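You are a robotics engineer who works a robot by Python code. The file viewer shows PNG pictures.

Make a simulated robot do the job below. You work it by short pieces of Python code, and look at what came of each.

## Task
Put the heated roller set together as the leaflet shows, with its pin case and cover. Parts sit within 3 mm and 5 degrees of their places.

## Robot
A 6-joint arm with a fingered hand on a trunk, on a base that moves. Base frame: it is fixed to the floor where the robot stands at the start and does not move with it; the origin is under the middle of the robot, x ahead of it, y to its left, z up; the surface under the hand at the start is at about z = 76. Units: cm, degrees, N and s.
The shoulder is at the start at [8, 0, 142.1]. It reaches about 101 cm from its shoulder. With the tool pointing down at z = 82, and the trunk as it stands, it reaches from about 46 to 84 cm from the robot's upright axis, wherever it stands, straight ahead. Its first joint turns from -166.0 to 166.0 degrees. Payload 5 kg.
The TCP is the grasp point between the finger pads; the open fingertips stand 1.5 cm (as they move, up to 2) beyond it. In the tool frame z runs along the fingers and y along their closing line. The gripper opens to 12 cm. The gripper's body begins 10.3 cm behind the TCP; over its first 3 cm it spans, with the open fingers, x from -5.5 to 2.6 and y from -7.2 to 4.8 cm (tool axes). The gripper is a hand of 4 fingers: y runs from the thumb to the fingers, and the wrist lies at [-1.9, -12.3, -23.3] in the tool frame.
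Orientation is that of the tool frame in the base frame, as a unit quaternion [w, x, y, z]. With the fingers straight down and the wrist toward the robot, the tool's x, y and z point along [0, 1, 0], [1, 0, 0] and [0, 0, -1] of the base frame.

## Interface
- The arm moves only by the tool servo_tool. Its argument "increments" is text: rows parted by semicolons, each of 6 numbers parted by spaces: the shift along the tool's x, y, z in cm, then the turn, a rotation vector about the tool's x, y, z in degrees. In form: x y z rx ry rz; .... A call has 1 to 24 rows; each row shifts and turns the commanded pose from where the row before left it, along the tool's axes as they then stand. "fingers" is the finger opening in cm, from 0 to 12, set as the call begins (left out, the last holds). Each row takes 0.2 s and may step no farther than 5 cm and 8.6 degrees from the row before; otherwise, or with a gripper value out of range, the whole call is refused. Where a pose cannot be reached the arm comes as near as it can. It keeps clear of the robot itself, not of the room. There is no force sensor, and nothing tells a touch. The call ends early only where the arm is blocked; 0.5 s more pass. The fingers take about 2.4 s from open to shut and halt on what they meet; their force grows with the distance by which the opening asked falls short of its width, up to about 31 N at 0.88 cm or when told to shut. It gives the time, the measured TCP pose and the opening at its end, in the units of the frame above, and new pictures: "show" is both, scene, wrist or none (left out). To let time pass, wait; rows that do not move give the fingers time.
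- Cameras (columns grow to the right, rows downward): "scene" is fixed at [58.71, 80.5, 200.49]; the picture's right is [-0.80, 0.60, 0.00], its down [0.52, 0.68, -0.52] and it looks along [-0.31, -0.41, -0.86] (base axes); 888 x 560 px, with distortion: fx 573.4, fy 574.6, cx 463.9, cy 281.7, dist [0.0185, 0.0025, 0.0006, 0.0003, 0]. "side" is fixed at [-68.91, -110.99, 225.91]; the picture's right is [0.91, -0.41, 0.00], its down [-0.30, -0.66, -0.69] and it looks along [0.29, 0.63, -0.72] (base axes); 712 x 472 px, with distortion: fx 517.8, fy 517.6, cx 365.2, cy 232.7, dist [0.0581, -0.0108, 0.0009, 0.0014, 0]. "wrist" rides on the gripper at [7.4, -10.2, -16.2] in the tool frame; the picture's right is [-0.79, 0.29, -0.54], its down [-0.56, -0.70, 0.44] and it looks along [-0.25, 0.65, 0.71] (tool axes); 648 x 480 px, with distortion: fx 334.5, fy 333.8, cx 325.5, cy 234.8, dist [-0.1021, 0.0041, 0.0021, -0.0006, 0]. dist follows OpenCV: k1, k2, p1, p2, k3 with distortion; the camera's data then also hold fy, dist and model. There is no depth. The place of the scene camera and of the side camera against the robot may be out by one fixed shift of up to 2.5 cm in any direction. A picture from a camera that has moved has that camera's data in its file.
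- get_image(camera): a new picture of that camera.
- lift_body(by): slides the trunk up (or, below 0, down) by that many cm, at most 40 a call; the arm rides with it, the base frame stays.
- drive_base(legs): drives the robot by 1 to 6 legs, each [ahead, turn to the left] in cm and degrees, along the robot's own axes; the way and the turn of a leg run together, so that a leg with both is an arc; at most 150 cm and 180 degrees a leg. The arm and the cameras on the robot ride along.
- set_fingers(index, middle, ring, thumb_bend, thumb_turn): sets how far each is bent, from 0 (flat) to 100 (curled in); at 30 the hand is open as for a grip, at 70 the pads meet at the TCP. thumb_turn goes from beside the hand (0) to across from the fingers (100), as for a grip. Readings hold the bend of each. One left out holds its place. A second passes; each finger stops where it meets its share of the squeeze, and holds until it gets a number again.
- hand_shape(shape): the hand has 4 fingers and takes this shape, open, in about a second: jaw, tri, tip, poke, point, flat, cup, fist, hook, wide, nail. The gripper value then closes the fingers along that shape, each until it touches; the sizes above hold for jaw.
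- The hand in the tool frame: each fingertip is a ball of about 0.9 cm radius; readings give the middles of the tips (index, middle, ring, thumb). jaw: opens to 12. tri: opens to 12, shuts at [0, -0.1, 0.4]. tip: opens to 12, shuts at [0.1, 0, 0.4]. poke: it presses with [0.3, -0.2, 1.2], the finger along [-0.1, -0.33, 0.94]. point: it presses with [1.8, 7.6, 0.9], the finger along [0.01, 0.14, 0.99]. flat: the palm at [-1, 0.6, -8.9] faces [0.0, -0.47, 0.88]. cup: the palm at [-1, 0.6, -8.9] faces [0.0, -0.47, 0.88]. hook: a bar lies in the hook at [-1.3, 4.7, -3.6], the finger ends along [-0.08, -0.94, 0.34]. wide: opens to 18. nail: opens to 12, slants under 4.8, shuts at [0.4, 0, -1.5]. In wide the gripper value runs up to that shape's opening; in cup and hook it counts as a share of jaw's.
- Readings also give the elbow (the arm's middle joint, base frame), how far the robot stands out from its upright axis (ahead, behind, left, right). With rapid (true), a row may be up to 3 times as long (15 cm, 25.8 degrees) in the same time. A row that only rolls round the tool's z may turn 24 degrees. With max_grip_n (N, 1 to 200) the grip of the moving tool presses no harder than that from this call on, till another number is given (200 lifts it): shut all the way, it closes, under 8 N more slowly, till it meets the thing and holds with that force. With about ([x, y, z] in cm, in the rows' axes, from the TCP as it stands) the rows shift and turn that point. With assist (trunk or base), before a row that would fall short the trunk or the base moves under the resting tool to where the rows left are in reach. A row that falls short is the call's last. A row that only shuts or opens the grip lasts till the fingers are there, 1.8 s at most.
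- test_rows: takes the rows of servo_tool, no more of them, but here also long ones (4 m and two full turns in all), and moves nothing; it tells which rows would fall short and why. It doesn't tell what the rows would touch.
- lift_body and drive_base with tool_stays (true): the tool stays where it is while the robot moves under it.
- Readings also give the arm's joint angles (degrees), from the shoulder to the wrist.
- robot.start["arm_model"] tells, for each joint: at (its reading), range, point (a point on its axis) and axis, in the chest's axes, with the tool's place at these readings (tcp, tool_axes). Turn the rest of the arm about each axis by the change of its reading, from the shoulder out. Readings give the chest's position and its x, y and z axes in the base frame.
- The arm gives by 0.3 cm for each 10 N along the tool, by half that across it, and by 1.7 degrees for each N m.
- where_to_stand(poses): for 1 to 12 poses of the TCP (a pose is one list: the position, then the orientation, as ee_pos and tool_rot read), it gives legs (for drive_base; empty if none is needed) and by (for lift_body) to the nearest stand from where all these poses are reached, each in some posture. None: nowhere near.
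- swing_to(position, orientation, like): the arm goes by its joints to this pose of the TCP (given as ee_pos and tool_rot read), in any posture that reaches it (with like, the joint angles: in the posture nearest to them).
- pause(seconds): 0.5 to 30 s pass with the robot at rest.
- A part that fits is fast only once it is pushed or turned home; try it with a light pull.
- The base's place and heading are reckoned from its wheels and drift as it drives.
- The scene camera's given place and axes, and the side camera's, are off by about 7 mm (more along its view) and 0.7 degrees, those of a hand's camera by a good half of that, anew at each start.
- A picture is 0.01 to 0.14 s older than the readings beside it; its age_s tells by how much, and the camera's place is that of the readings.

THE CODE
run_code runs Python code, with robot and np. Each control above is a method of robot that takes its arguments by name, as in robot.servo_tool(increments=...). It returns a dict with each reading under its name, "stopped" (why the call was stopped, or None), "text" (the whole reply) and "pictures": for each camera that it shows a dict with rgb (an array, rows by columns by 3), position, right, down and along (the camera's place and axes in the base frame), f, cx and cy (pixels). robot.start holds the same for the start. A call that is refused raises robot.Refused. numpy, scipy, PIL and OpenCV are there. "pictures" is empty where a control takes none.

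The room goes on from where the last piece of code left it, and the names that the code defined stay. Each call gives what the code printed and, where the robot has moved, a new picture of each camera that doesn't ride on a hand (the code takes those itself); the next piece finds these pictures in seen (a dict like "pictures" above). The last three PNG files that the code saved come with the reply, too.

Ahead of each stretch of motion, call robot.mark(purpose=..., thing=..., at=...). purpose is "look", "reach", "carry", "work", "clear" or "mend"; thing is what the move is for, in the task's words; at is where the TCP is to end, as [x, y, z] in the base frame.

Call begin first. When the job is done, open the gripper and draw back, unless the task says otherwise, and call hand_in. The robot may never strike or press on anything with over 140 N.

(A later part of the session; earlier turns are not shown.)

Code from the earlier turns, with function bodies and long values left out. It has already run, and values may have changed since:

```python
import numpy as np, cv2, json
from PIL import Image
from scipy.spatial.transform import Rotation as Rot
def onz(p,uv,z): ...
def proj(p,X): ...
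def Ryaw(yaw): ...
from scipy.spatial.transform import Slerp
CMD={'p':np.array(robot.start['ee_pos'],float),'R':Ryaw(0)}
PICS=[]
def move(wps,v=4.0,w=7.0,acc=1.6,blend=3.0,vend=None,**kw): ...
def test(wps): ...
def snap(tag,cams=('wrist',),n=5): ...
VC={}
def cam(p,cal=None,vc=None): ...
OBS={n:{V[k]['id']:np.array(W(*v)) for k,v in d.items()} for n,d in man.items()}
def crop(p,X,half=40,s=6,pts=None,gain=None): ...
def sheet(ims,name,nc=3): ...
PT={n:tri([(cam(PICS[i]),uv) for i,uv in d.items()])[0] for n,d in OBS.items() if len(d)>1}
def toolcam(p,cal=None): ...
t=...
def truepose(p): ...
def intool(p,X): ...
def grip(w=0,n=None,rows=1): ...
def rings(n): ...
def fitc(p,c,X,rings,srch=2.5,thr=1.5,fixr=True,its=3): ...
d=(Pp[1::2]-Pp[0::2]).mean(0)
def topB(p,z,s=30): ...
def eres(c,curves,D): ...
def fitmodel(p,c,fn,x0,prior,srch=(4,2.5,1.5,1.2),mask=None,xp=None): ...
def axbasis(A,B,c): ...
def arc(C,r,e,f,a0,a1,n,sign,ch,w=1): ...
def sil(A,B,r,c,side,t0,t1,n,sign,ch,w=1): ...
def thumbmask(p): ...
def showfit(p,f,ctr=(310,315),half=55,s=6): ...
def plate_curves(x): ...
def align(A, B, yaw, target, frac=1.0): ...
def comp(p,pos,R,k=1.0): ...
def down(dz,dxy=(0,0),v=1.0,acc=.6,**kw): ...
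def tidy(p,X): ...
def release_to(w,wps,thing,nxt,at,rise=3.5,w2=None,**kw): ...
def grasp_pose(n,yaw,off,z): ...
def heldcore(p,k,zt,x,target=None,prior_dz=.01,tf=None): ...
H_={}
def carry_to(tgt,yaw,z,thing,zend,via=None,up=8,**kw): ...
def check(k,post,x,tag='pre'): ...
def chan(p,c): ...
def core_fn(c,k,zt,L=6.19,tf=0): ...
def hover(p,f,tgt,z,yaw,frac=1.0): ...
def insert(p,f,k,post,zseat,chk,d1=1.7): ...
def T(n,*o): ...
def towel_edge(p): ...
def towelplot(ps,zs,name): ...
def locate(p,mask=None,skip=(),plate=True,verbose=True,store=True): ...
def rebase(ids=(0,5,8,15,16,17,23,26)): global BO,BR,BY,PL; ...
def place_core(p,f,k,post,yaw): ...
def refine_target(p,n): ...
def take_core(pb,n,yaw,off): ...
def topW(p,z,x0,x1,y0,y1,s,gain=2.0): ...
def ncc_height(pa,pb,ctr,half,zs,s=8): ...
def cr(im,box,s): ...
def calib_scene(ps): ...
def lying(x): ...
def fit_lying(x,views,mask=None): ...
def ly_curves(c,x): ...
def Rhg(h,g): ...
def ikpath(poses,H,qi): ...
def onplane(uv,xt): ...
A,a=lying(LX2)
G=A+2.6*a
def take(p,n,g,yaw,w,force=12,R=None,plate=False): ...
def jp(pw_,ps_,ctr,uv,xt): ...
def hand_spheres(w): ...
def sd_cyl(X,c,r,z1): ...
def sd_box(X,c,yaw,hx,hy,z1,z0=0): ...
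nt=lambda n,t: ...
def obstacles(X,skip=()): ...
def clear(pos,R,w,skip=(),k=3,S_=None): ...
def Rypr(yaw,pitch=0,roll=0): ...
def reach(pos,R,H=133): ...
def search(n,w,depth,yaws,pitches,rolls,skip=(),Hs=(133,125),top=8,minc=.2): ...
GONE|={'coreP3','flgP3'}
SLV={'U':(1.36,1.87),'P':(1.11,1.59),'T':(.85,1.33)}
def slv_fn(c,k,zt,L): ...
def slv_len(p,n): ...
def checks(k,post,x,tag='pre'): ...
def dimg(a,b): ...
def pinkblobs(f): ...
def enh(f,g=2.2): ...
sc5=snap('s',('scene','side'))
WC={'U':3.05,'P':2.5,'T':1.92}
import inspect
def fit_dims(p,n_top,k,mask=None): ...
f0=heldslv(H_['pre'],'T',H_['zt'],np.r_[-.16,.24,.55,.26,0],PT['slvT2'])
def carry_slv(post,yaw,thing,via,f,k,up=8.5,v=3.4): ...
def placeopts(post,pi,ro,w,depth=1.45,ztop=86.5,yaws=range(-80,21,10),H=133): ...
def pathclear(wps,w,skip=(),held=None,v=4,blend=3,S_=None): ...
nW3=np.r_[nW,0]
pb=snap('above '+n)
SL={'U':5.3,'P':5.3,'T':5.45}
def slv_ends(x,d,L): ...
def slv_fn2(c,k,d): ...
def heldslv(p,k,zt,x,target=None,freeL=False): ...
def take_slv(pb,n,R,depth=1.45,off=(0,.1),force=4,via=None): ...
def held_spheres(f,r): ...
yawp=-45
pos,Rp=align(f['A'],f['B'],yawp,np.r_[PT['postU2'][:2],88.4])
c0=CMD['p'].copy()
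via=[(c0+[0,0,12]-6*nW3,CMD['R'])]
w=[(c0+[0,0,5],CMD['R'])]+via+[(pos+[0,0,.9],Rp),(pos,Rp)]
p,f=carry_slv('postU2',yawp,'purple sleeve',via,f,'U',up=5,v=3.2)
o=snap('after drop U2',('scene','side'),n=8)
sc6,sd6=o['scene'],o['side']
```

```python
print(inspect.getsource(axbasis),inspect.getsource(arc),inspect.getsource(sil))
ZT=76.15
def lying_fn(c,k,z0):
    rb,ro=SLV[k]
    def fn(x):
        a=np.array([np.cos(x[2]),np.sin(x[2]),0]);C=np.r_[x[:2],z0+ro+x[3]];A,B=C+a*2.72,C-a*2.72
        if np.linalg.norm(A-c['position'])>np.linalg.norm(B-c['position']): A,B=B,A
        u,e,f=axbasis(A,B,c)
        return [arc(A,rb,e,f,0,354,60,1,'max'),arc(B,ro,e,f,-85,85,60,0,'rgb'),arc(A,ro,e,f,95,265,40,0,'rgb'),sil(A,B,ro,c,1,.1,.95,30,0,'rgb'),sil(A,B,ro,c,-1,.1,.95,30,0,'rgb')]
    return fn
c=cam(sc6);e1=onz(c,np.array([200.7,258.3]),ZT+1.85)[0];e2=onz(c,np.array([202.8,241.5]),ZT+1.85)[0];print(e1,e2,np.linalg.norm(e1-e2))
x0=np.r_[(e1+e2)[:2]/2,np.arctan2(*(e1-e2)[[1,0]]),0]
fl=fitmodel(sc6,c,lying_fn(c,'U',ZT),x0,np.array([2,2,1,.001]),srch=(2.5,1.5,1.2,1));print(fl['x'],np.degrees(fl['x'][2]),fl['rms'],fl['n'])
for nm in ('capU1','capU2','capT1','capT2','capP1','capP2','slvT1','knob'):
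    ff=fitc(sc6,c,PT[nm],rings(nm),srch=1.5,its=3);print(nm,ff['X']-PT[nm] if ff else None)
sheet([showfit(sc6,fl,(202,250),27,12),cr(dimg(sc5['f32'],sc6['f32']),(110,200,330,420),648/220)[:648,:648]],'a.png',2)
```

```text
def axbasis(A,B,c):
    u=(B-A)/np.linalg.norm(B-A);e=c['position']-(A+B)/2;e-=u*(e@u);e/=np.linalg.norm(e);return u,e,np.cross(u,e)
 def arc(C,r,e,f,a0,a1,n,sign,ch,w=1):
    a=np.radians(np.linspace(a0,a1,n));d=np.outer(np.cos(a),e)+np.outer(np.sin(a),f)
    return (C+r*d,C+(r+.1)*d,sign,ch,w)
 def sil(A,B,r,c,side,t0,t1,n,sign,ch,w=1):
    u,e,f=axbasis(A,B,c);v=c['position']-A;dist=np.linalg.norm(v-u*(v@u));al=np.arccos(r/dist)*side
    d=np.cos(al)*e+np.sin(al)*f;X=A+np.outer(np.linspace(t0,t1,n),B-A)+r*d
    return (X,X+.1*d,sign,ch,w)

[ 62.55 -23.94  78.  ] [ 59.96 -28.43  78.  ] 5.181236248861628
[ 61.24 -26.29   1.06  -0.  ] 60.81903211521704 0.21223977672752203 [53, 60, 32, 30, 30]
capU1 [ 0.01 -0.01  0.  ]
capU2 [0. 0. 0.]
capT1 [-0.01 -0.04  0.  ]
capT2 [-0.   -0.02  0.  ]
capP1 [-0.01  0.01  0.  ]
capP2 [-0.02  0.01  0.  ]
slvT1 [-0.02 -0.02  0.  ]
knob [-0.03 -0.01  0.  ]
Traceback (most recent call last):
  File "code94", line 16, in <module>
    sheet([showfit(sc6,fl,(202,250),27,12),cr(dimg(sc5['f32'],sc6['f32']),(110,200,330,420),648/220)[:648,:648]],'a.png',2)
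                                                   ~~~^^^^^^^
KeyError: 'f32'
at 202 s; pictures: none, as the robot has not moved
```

```python
LY={'C':np.r_[fl['x'][:2],ZT+1.85],'ang':np.degrees(fl['x'][2])}
def lying_grasp(C,ang,roll,d=2.2,L=5.45):
    a=np.array([np.cos(np.radians(ang)),np.sin(np.radians(ang)),0]);R=Rypr(ang-90,0,roll)
    G=C+a*(L/2-d);return G-R@[0,.05,.45],R
for roll in (-40,-45,-50):
    g,R=lying_grasp(LY['C'],LY['ang'],roll)
    S_=hand_spheres(4.8);X=g+S_[:,:3]@R.T
    print(roll,g,clear(g,R,4.8),'table',(X[:,2]-S_[:,3]-ZT).min().round(2),reach(g,R,133))
for spot in ((54.3,-5.6),(55,-8),(53,-10)):
  for yaw in (-45,-30,-15):
    R=Rypr(yaw,0,45);g=np.r_[spot,76.8+5.5-2.2]-R@[0,.05,.45];S_=hand_spheres(4.8);X=g+S_[:,:3]@R.T
    print(spot,yaw,clear(g,R,4.8,k=2),(X[:,2]-S_[:,3]-76.8).min().round(2),reach(g,R,133))
cs=cam(sc6);print([onz(cs,np.array(u,float),77.4)[0].round(1) for u in ((277,254),(326,435),(150,495),(135,288))])
```

```text
-40 [ 61.59 -25.55  78.34] [(2.01, 'box'), (4.16, 'capT1'), (6.89, 'leaflet')] table 0.22 el82 w-74
-45 [ 61.6  -25.53  78.32] [(1.35, 'box'), (3.75, 'capT1'), (6.23, 'capU2')] table 0.16 el79 w-74
-50 [ 61.62 -25.5   78.29] [(0.7, 'box'), (3.34, 'capT1'), (4.59, 'capU2')] table 0.1 el75 w-74
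(54.3, -5.6) -45 [(4.08, 'capT1'), (5.93, 'capU1')] 1.61 el117 w-49
(54.3, -5.6) -30 [(4.07, 'capT1'), (5.13, 'capU1')] 1.61 el112 w-61
(54.3, -5.6) -15 [(3.32, 'capT1'), (4.49, 'capU1')] 1.61 el105 w-75
(55, -8) -45 [(2.22, 'capT1'), (4.75, 'capU1')] 1.61 el115 w-51
(55, -8) -30 [(2.36, 'capT1'), (4.41, 'capU1')] 1.61 el109 w-63
(55, -8) -15 [(2.07, 'capT1'), (3.63, 'capU1')] 1.61 el102 w-76
(53, -10) -45 [(2.28, 'capT1'), (6.5, 'capU1')] 1.61 el116 w-53
(53, -10) -30 [(1.92, 'capT1'), (6.14, 'capU1')] 1.61 el110 w-67
(53, -10) -15 [(1.95, 'capT1'), (4.37, 'postU1')] 1.61 el102 w-79
[array([ 46.7, -14.1,  77.4]), array([60.4, 33.6, 77.4]), array([94.2, 22.7, 77.4]), array([ 78.8, -25.8,  77.4])]
at 202 s; pictures: none, as the robot has not moved
```

```python
g,R=lying_grasp(LY['C'],LY['ang'],-42)
w=[(g+[-1.5,-.5,11],R),(g+[0,0,4.6],R)]
pathclear(w+[(g,R)],5.0,blend=4)
robot.mark(purpose='mend',thing='purple sleeve',at=tidy(0,g))
move(w,v=3.5,blend=4,fingers=5.0)
pb=snap('above lying U');locate(pb,plate=True)
c=cam(pb);fl2=fitmodel(pb,c,lying_fn(c,'U',ZT),fl['x'],np.array([2,2,1,.001]),mask=thumbmask(pb));print(fl2['x'],np.degrees(fl2['x'][2]),fl2['rms'],fl2['n'])
Image.fromarray(cv2.resize(enh(pb['f32']) if 0 else pb['rgb'],None,fx=2,fy=2,interpolation=cv2.INTER_CUBIC)).save('b.png')
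sheet([showfit(pb,fl2,proj(c,LY['C'])[0])],'a.png',1)
```

```text
[((1.75, 0.95), 'box'), ((3.5, 0.37), 'leaflet'), ((3.98, 0.95), 'capT1'), ((4.34, 0.11), 'postU2'), ((5.12, 0.0), 'postU1')]
t 204.4 pos [61.74, -25.35, 82.91] err [ 0.14  0.19 -0.02] rot err [-0.27 -0.08 -0.24] w 4.81 H 132.99 stop None q [7.9, 18.7, 0.0, 87.8, -47.1, -79.4, 4.2]
view 126 vc [-0.    0.04 -0.02 -0.28  0.06  0.08] sd [0.   0.01 0.01] plate n 49 rms 0.10 capU1[0.1 0. ] capT1[-0.2 -0. ] capP1[-0.  -0.1]
  true-cmd [0.14 0.18 0.17] [-0.53 -0.12 -0.16]
[ 61.29 -26.36   1.05  -0.  ] 60.41425483793204 0.26584080899776935 [54, 60, 38, 30, 29]
at 204 s; pictures: scene, side, b.png, a.png
```

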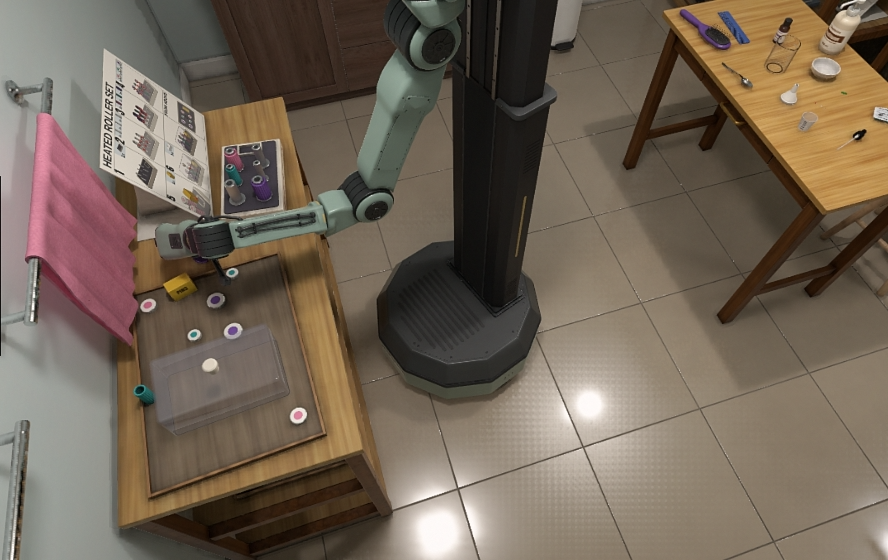

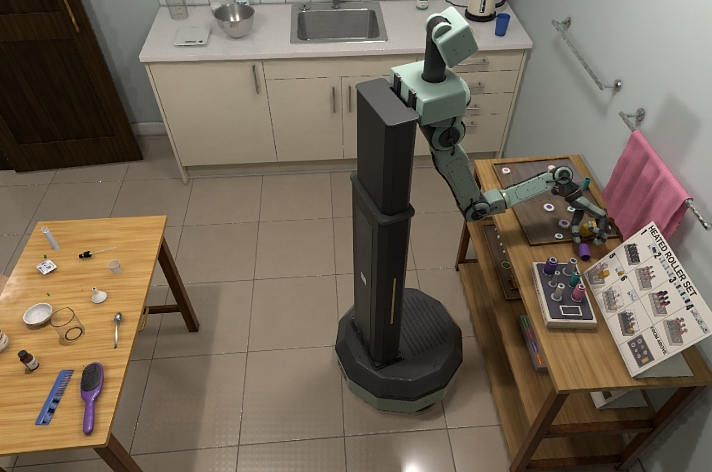

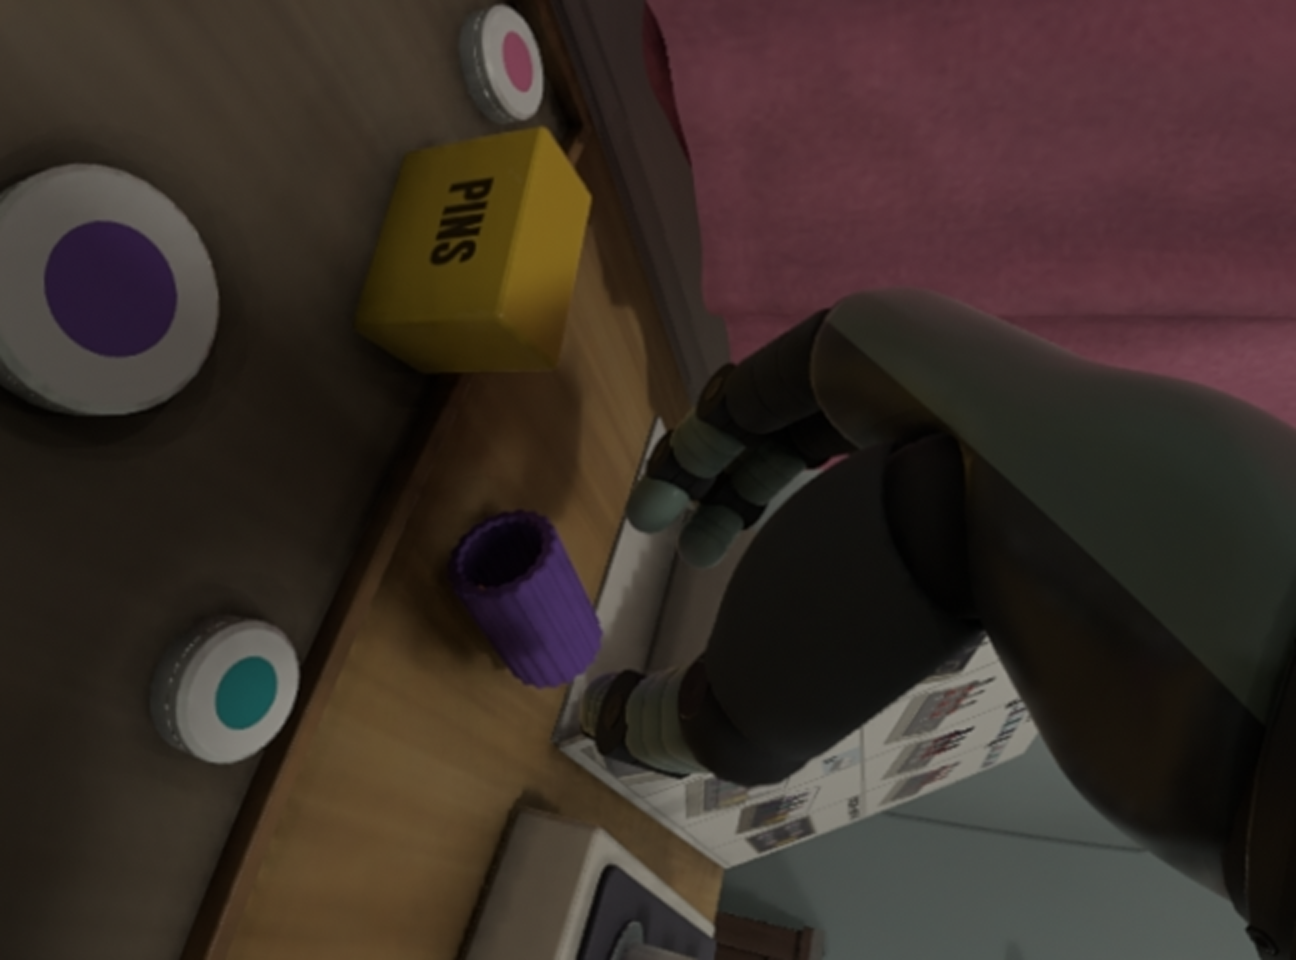

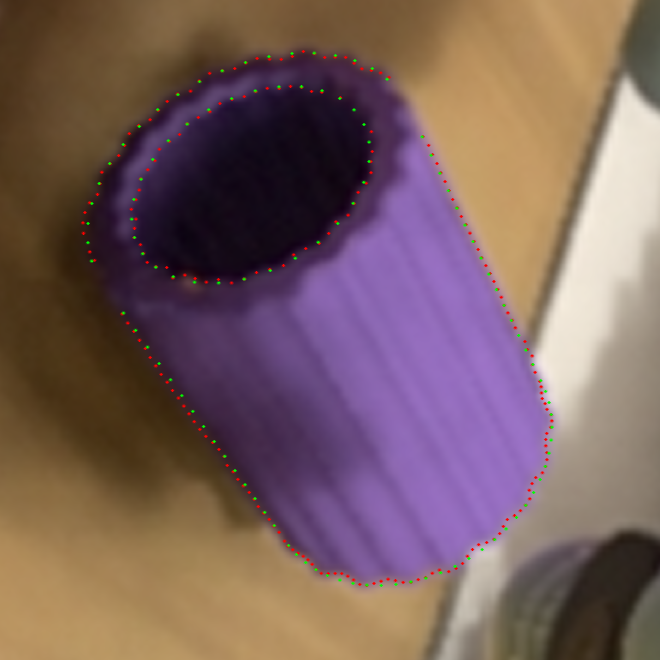

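```python
pb2=snap('above lying U b',n=16);VC[pb2['id']]=VC[pb['id']]
def zoom(p,uv,half,s,gam=.55,lo=1,hi=99):
    u,v=uv;M=np.float32([[s,0,-(u-half)*s],[0,s,-(v-half)*s]]);im=cv2.warpAffine(p['f32'],M,(2*half*s,2*half*s),flags=cv2.INTER_CUBIC)
    a,b=np.percentile(im,[lo,hi]);return (255*np.clip((im-a)/(b-a),0,1)**gam).astype(np.uint8)
sheet([zoom(pb2,(252,278),33,10),zoom(PICS[121],(342,297),33,10),zoom(PICS[100],(337,296),33,10),zoom(PICS[120],(297,302),33,10)],'a.png',2)
sheet([zoom(pb2,(335,290),110,4)],'b.png',1)
```

```text
at 204 s; pictures: a.png, b.png
```

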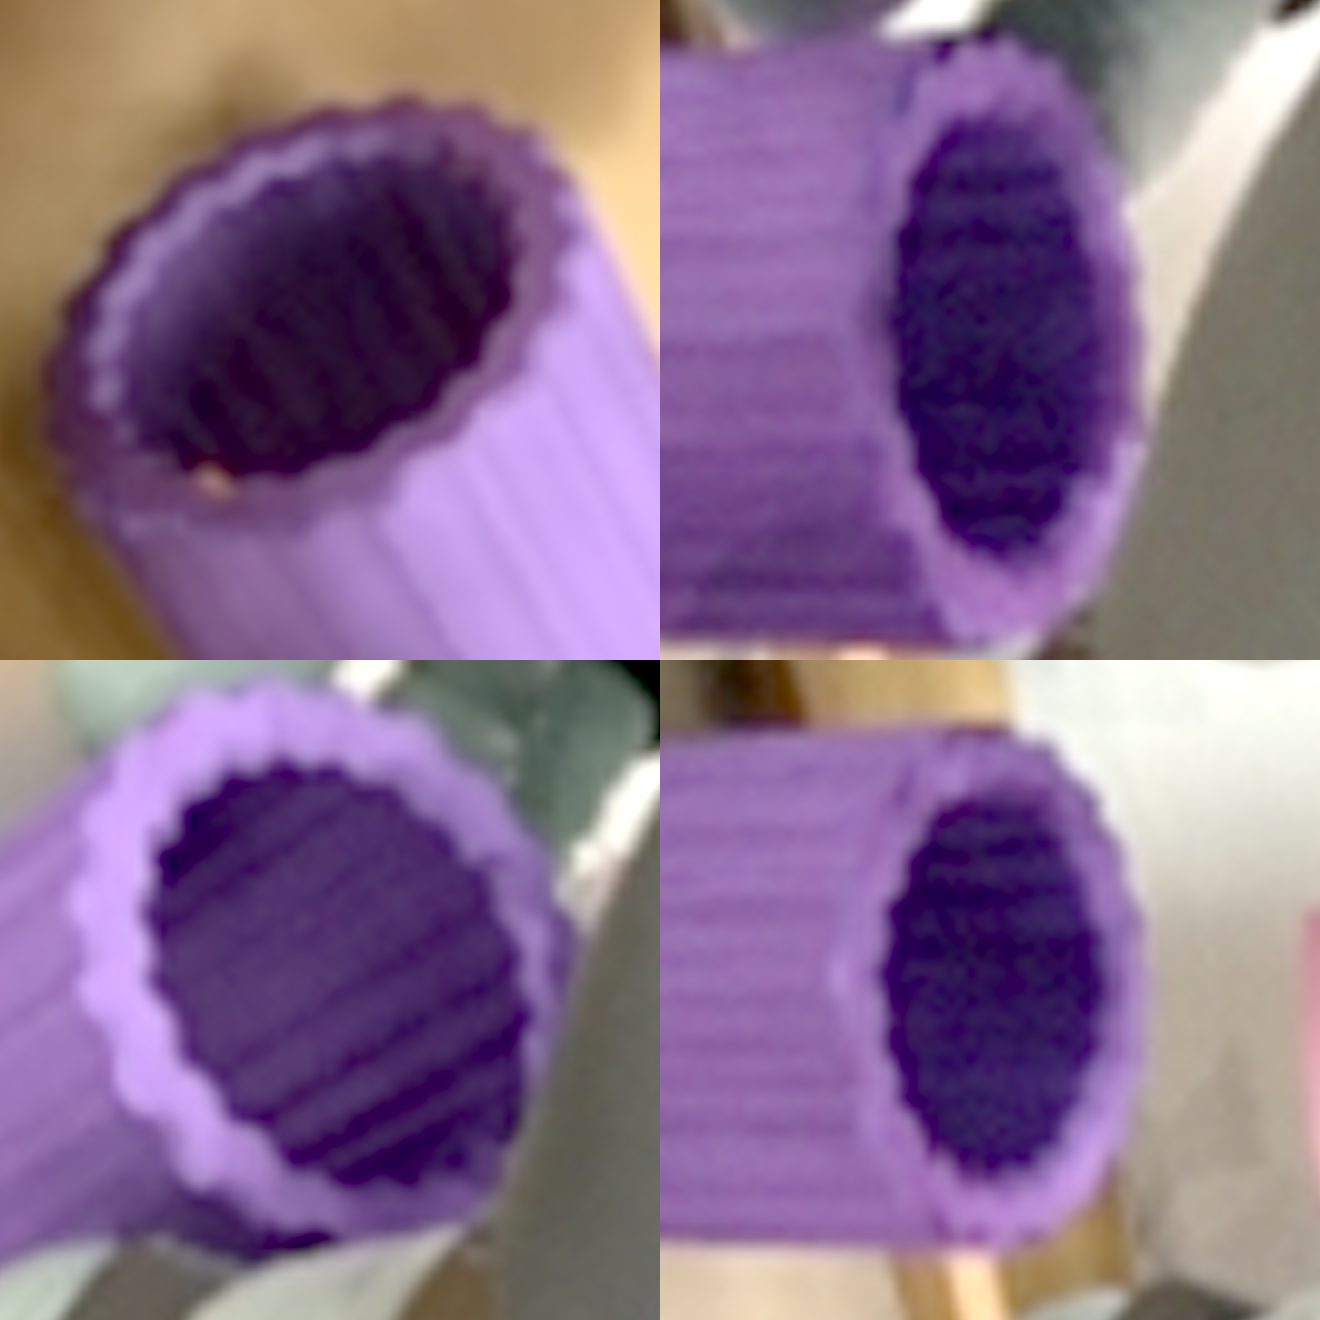

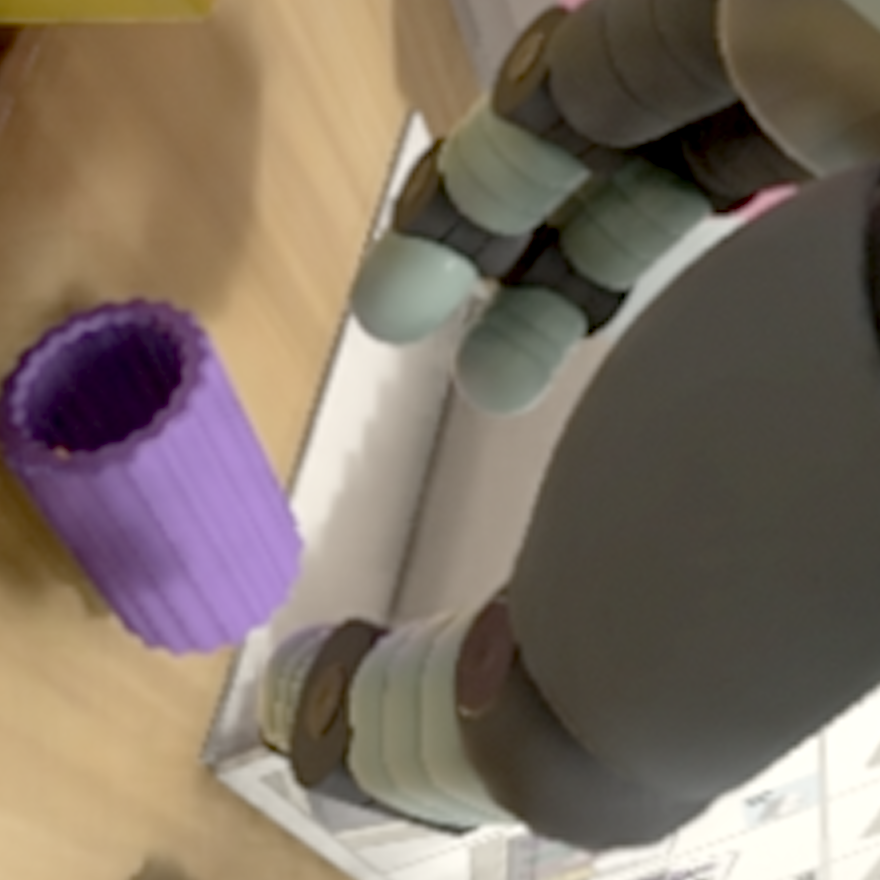

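```python
ims=[]
for i,X in ((119,np.r_[PT['postU1'][:2],86.5]),(117,np.r_[PT['postU1'][:2],86.5]),(123,np.r_[PT['postU1'][:2],86.5]),(105,np.r_[PT['slvP2']]),(93,np.r_[PT['slvU1']]),(111,np.r_[PT['postU1'][:2],86.5])):
    uv=proj(cam(PICS[i]),X)[0];print(i,PICS[i]['tag'],uv);ims.append(zoom(PICS[i],uv,55 if i in(119,111,117) else 33,6 if i in(119,111,117) else 10,gam=.9))
sheet(ims,'a.png',3)
```

```text
119 released teal sleeve [199.64 351.97]
117 in slv postT2 [168.56 362.4 ]
123 pre slv postU2 [228.13 405.65]
105 at slvP2 [337.28 293.14]
93 hold [333.82 299.12]
111 released pink sleeve [ 78.07 283.22]
at 204 s; pictures: a.png
```

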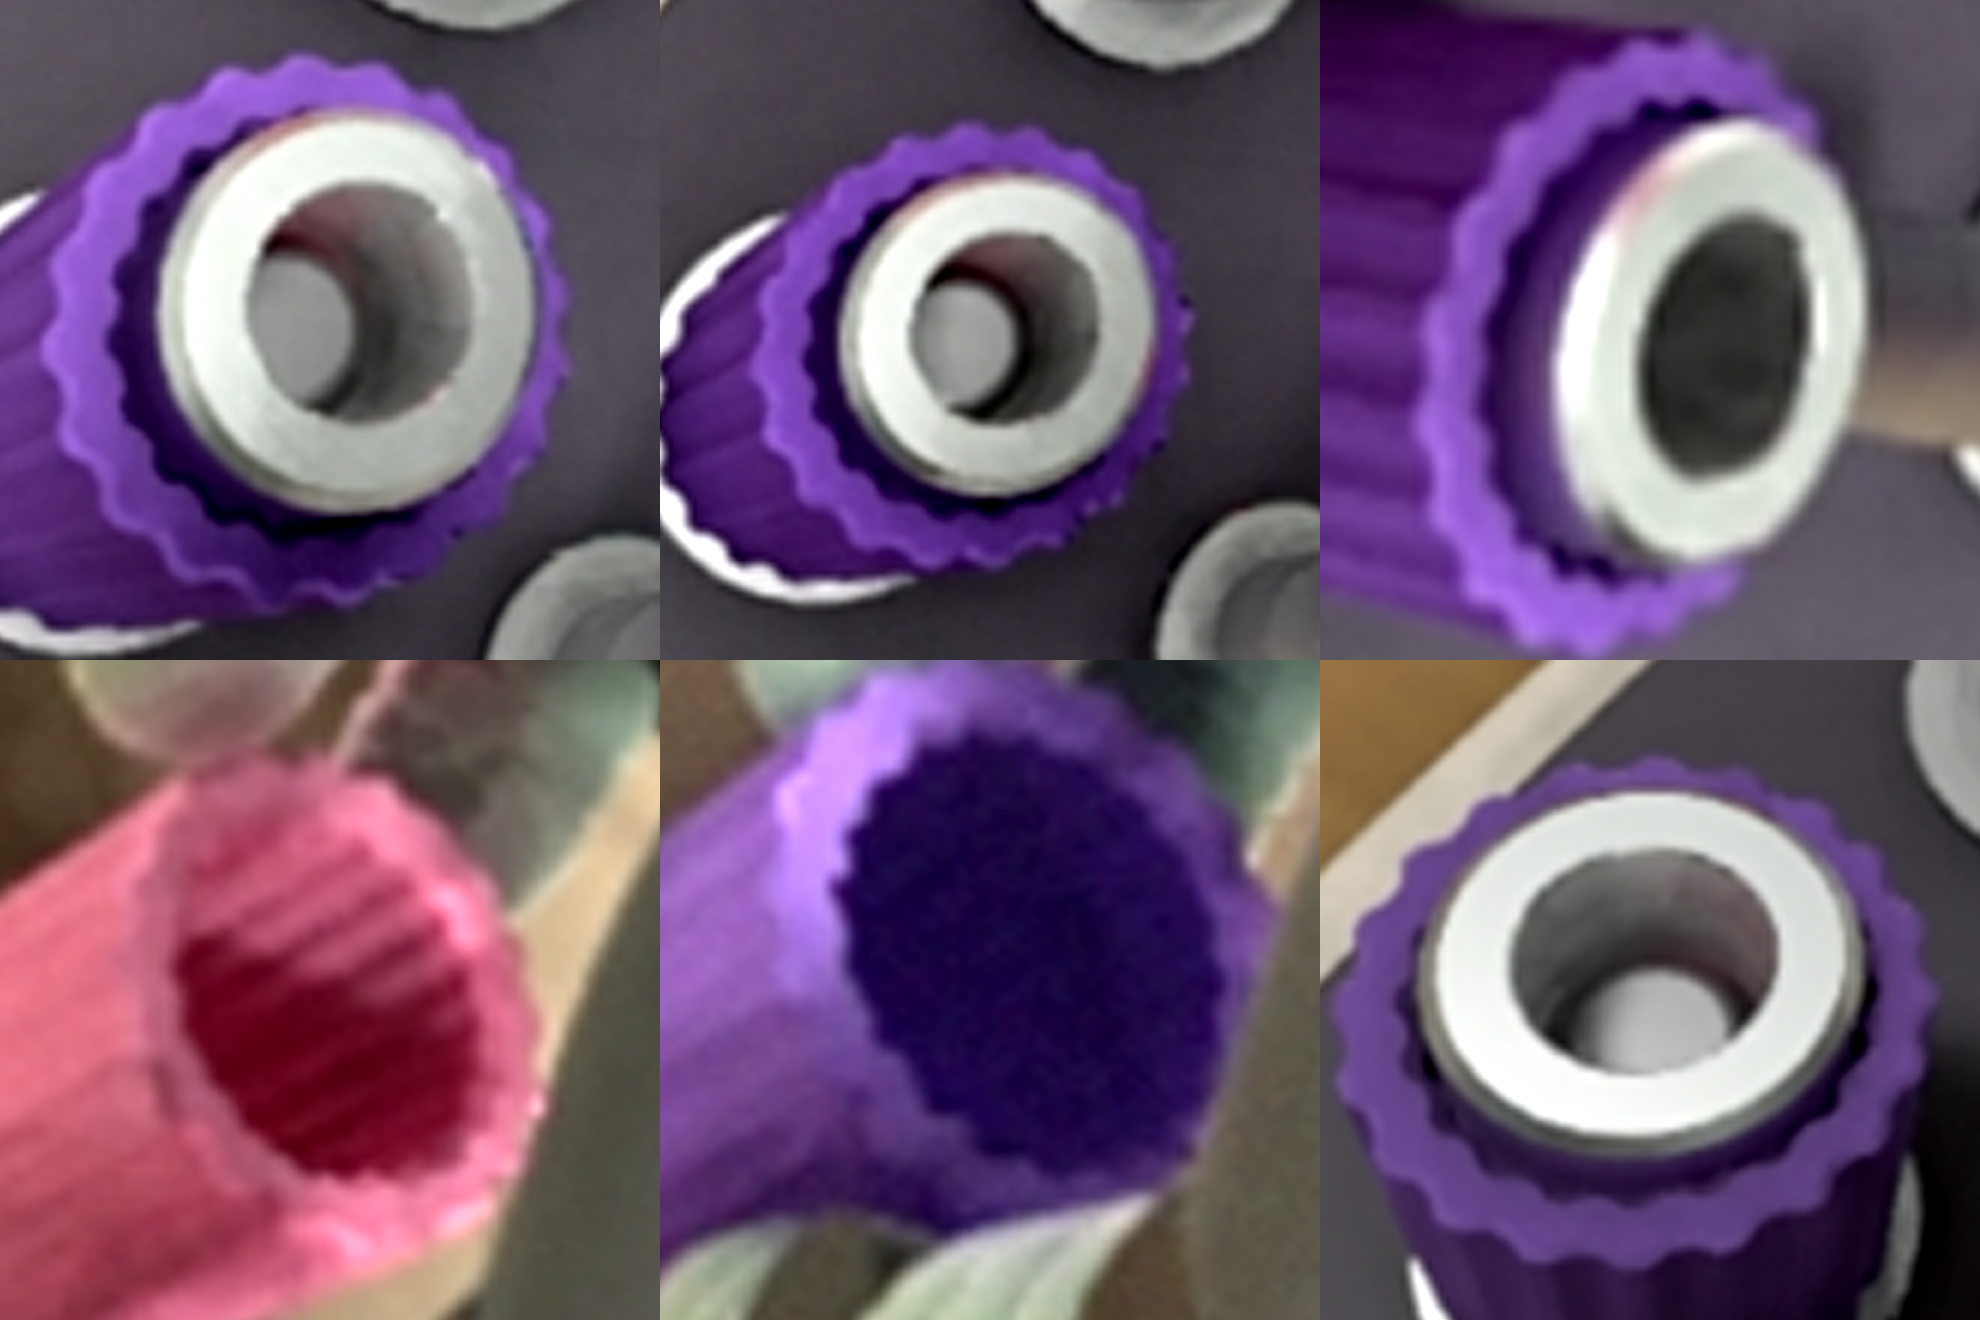

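```python
LY={'C':np.r_[61.27,-26.33,ZT+1.85],'ang':60.6}
g,R=lying_grasp(LY['C'],LY['ang'],-42)
pos,Rc=comp(pb,g,R,.7)
move([(pos,Rc)],v=1.4,acc=.7)
a=snap('at lying U');locate(a,plate=True)
ax=-np.array([np.cos(np.radians(LY['ang'])),np.sin(np.radians(LY['ang'])),0]);top=LY['C']-ax*2.72
t=intool(a,top);u=intool(a,top+ax)-t;d=(.45-t[2])/u[2];G=t+d*u;print(G,d,u)
H_['d']=d;H_['pre']=a;SL['U']=5.45
f0=heldslv(a,'U',0,np.r_[G[:2],u[:2]/u[2],0],freeL=True)
sheet([showfit(a,f0)],'a.png',1)
```

```text
t 205.7 pos [61.72, -25.6, 78.26] err [0.18 0.11 0.04] rot err [-0.33  0.02 -0.15] w 4.81 H 132.99 stop None q [8.3, 18.1, 0.0, 80.9, -48.0, -74.4, 9.4]
Traceback (most recent call last):
  File "code99", line 5, in <module>
    a=snap('at lying U');locate(a,plate=True)
                         ~~~~~~^^^^^^^^^^^^^^
  File "code36", line 6, in locate
    c=cam(p)
  File "code8", line 8, in cam
    R=Rc(p);pos=np.array(p['position'],float)+R@cal[:3]
TypeError: 'numpy.ndarray' object is not callable
at 206 s; pictures: scene, side
```

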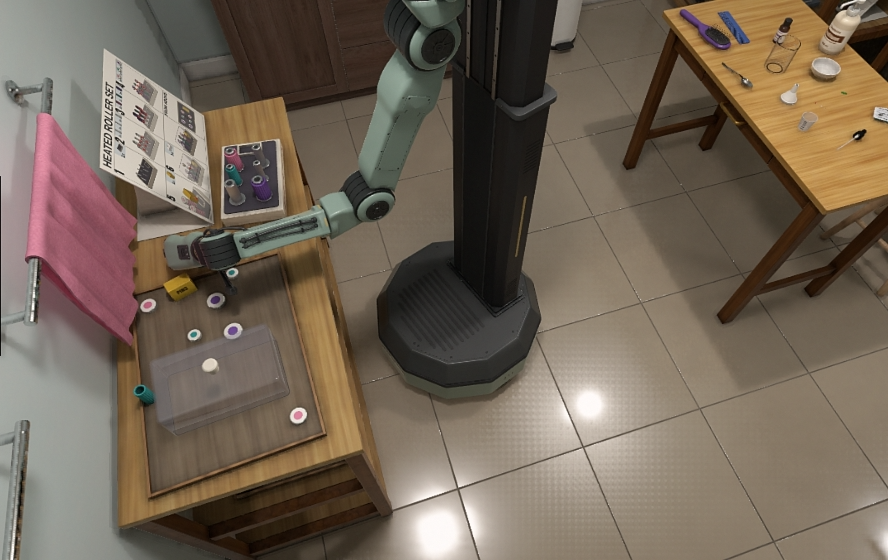

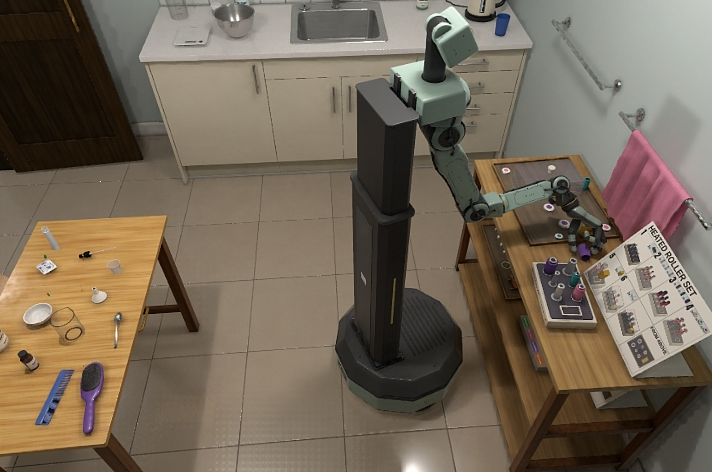

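```python
import linecache
src=linecache.getlines('code8');print(''.join(src[:14]))
exec([l for l in src if l.startswith('def Rc')][0])
locate(a,plate=False)
ax=-np.array([np.cos(np.radians(LY['ang'])),np.sin(np.radians(LY['ang'])),0]);top=LY['C']-ax*2.72
t=intool(a,top);u=intool(a,top+ax)-t;d=(.45-t[2])/u[2];G=t+d*u;print(G,d,u)
H_['d']=d;H_['pre']=a;SL['U']=5.45
f0=heldslv(a,'U',0,np.r_[G[:2],u[:2]/u[2],0],freeL=True)
sheet([showfit(a,f0)],'a.png',1)
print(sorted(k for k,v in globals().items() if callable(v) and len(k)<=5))
```

```text
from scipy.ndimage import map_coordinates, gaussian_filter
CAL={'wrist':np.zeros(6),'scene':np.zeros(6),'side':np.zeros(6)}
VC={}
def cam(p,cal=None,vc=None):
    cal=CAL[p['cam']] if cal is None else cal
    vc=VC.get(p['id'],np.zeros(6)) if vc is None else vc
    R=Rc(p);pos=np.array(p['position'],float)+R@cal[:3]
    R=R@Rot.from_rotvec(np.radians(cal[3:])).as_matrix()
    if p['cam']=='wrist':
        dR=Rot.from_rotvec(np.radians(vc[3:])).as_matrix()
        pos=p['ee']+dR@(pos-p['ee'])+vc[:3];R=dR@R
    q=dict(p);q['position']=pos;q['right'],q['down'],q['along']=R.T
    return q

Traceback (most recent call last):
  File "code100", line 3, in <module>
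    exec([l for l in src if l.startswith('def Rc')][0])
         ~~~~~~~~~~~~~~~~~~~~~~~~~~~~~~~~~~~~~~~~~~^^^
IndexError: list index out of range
at 206 s; pictures: none, as the robot has not moved
```

```python
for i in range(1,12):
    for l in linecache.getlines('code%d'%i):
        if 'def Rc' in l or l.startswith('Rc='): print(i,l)
def Rc(p): return np.c_[p['right'],p['down'],p['along']].astype(float)
print(proj(cam(pb),PT['capU1']),OBS['capU1'][pb['id']])
locate(a,plate=False)
ax=-np.array([np.cos(np.radians(LY['ang'])),np.sin(np.radians(LY['ang'])),0]);top=LY['C']-ax*2.72
t=intool(a,top);u=intool(a,top+ax)-t;d=(.45-t[2])/u[2];G=t+d*u;print(G,d,u)
H_['d']=d;H_['pre']=a;SL['U']=5.45
f0=heldslv(a,'U',0,np.r_[G[:2],u[:2]/u[2],0],freeL=True)
sheet([showfit(a,f0)],'a.png',1)
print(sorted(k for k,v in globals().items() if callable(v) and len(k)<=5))
```

```text
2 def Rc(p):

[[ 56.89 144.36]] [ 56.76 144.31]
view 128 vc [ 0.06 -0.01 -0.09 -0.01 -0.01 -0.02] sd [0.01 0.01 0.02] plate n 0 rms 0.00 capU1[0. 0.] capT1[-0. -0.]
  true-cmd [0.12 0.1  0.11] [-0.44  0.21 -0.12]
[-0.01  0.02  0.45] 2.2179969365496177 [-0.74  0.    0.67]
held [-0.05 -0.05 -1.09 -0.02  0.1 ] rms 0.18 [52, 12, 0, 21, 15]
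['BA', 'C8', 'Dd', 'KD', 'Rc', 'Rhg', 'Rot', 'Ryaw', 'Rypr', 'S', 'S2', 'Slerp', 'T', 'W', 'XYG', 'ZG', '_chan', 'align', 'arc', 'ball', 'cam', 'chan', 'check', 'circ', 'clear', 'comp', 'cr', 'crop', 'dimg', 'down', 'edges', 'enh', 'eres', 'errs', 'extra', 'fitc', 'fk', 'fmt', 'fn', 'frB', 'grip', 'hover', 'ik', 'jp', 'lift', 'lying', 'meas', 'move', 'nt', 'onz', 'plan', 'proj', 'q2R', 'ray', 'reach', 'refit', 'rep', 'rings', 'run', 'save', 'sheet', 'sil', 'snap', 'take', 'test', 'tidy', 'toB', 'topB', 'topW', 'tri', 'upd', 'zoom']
at 206 s; pictures: a.png
```

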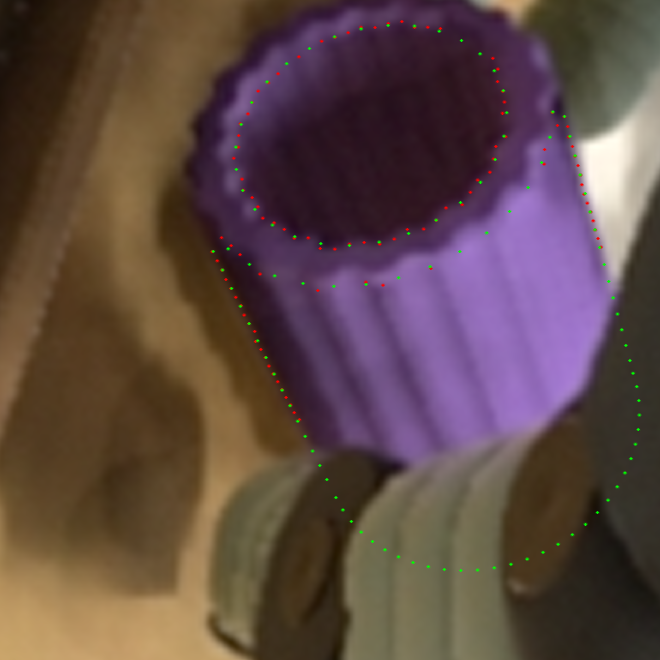

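```python
H_['d']=d+f0['x'][4];x0=np.r_[f0['x'][:4],0]
grip(2.9,4)
h=snap('held lying U');VC[h['id']]=VC[a['id']];f=heldslv(h,'U',0,x0,freeL=True)
move([(CMD['p']+[0,0,2.6],CMD['R'])],v=1.2,acc=.6)
h2=snap('lifted lying U');locate(h2,plate=False);f2=heldslv(h2,'U',0,f['x'],freeL=True);print(h2['tips'])
sheet([showfit(h,f),showfit(h2,f2)],'a.png',2)
```

```text
t 207.0 pos [61.67, -25.73, 78.3] err [ 0.13 -0.02  0.08] rot err [-0.42 -0.04 -0.12] w 3.34 H 132.99 stop None q [8.4, 17.9, 0.0, 81.0, -48.0, -74.2, 9.4]
[[1.05, 2.38, 0.52], [-1.16, 2.4, 0.49], [-3.32, -0.86, -6.99], [0.04, -2.82, 0.26]]
held [-0.11 -0.2  -1.08 -0.02  0.15] rms 0.18 [56, 10, 0, 16, 15]
t 208.1 pos [61.53, -25.6, 80.76] err [-0.01  0.11 -0.06] rot err [-0.2   0.09 -0.1 ] w 3.34 H 132.99 stop None q [8.3, 18.1, 0.0, 85.3, -47.1, -77.3, 6.0]
view 130 vc [ 0.06 -0.02 -0.04 -0.01 -0.08 -0.  ] sd [0.01 0.01 0.01] plate n 0 rms 0.00 capU1[0. 0.] capT1[-0. -0.] capP1[ 0. -0.]
  true-cmd [-0.04  0.11  0.11] [-0.31  0.06  0.02]
held [-0.06 -0.15 -1.02 -0.01  0.03] rms 0.18 [56, 10, 0, 16, 15]
[[ 1.12  2.42  0.37]
 [-1.16  2.4   0.49]
 [-3.32 -0.65 -7.21]
 [ 0.04 -2.82  0.26]]
at 208 s; pictures: scene, side, a.png
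```

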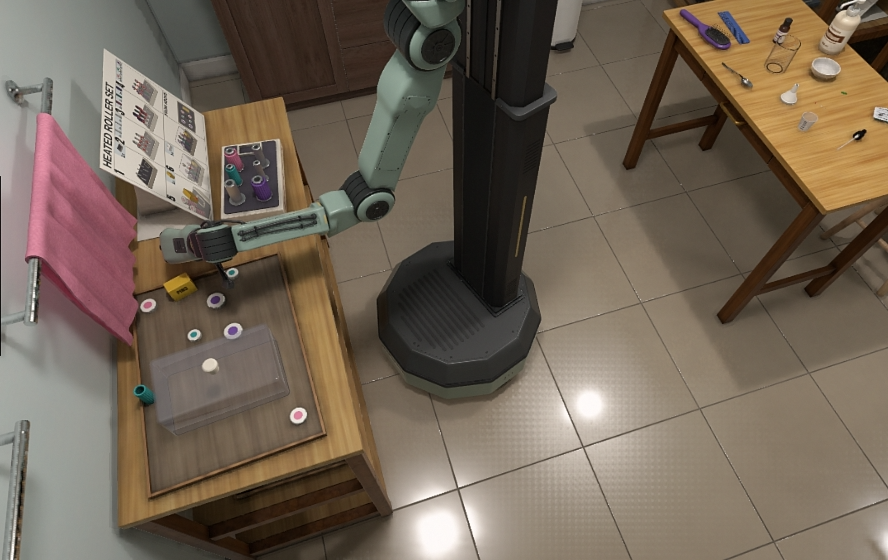

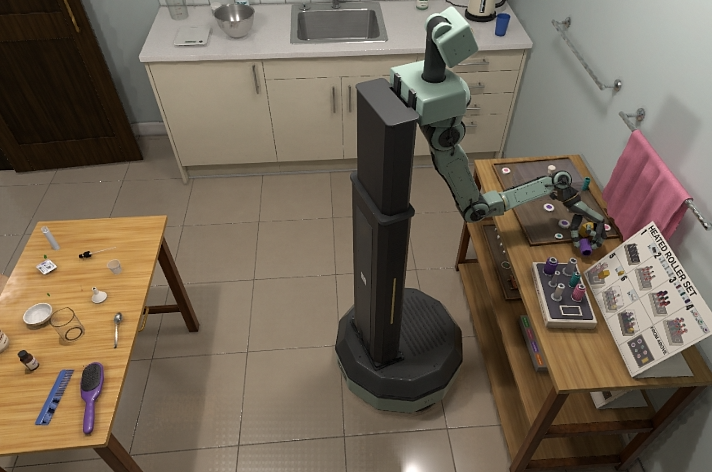

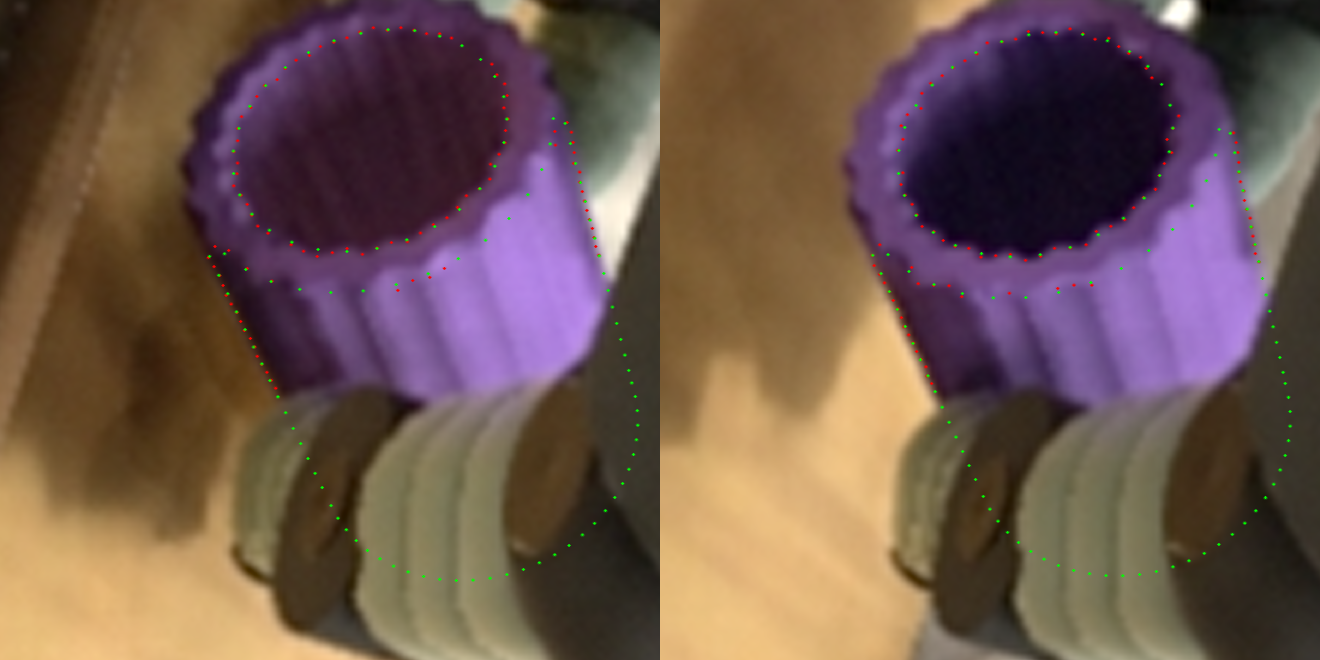

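```python
f=f2;H_['d']+=f['x'][4];f['x'][4]=0
spot=np.array([54.5,-7.0])
pos,Rs=align(f['A'],f['B'],-29.4,np.r_[spot,76.8+.45]);print(pos)
def align2(A,B,yaw,target):
    u=(B-A)/np.linalg.norm(B-A);w=np.cross(u,[0,0,1.]);s_=np.linalg.norm(w);w=w/max(s_,1e-9)*np.arctan2(s_,u[2])
    R=Ryaw(yaw)@Rot.from_rotvec(w).as_matrix();return np.array(target)-R@B,R
align=lambda A,B,yaw,target,frac=1.0: align2(A,B,yaw,target)
pos,Rs=align(f['A'],f['B'],-29.4,np.r_[spot,76.8+.45]);print(pos,Rs@(f['B']-f['A']))
R0=CMD['R'];mid=lambda t:Slerp([0,1],Rot.from_matrix([R0,Rs]))(t).as_matrix()
w=[(np.r_[CMD['p'][:2]+[-1,2.5],83.6],mid(.2)),(np.r_[pos[:2]+[.6,-2],83.6],mid(.9)),(pos,Rs)]
pathclear(w,3.4,held=held_spheres(f,1.9));test(w)
move(w,v=2.2,w=7,acc=1,blend=3)
h3=snap('upright U');locate(h3,plate=False);f3=heldslv(h3,'U',0,f['x'],spot,freeL=True);print(h3['tips'])
sheet([showfit(h3,f3),crop(h3,(290,340),165,2)],'a.png',2)
```

```text
[54.64 -7.06 80.87]
[54.49 -7.32 80.86] [-0.   0.  -5.6]
[((1.99, 0.5), 'capT1'), ((3.93, 0.25), 'box'), ((5.41, 0.94), 'capU1'), ((6.14, 0.0), 'leaflet'), ((7.99, 0.94), 'capU2')]
every row is in reach
fingertips at the last pose, as now bent (base frame): [[57.2, -7.5, 81.3], [56.5, -8.8, 79.7], [50.3, -13.4, 83.5], [52.2, -5.7, 80.6]]
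t 211.6 pos [54.65, -7.22, 80.88] err [0.16 0.1  0.02] rot err [-0.34 -0.02 -0.16] w 3.21 H 132.99 stop None q [31.8, -8.6, 0.0, 111.4, 41.4, -63.5, 8.2]
view 131 vc [ 0.03 -0.06 -0.04 -0.02  0.08 -0.03] sd [0.05 0.02 0.05] plate n 0 rms 0.00 capU2[ 0. -0.] capT2[ 0. -0.] slvT1[0.  0.1]
  true-cmd [0.16 0.16 0.05] [-0.19  0.08 -0.07]
held [-0.09 -0.22 -1.1  -0.04  0.09] rms 0.20 [59, 29, 0, 14, 15] top [ 0.18  0.24 82.97] bottom [-0.03  0.1  77.38]
[[ 1.07  2.38  0.49]
 [-1.16  2.4   0.49]
 [-3.29 -0.71 -7.39]
 [ 0.16 -2.79  0.31]]
at 212 s; pictures: scene, side, a.png
```

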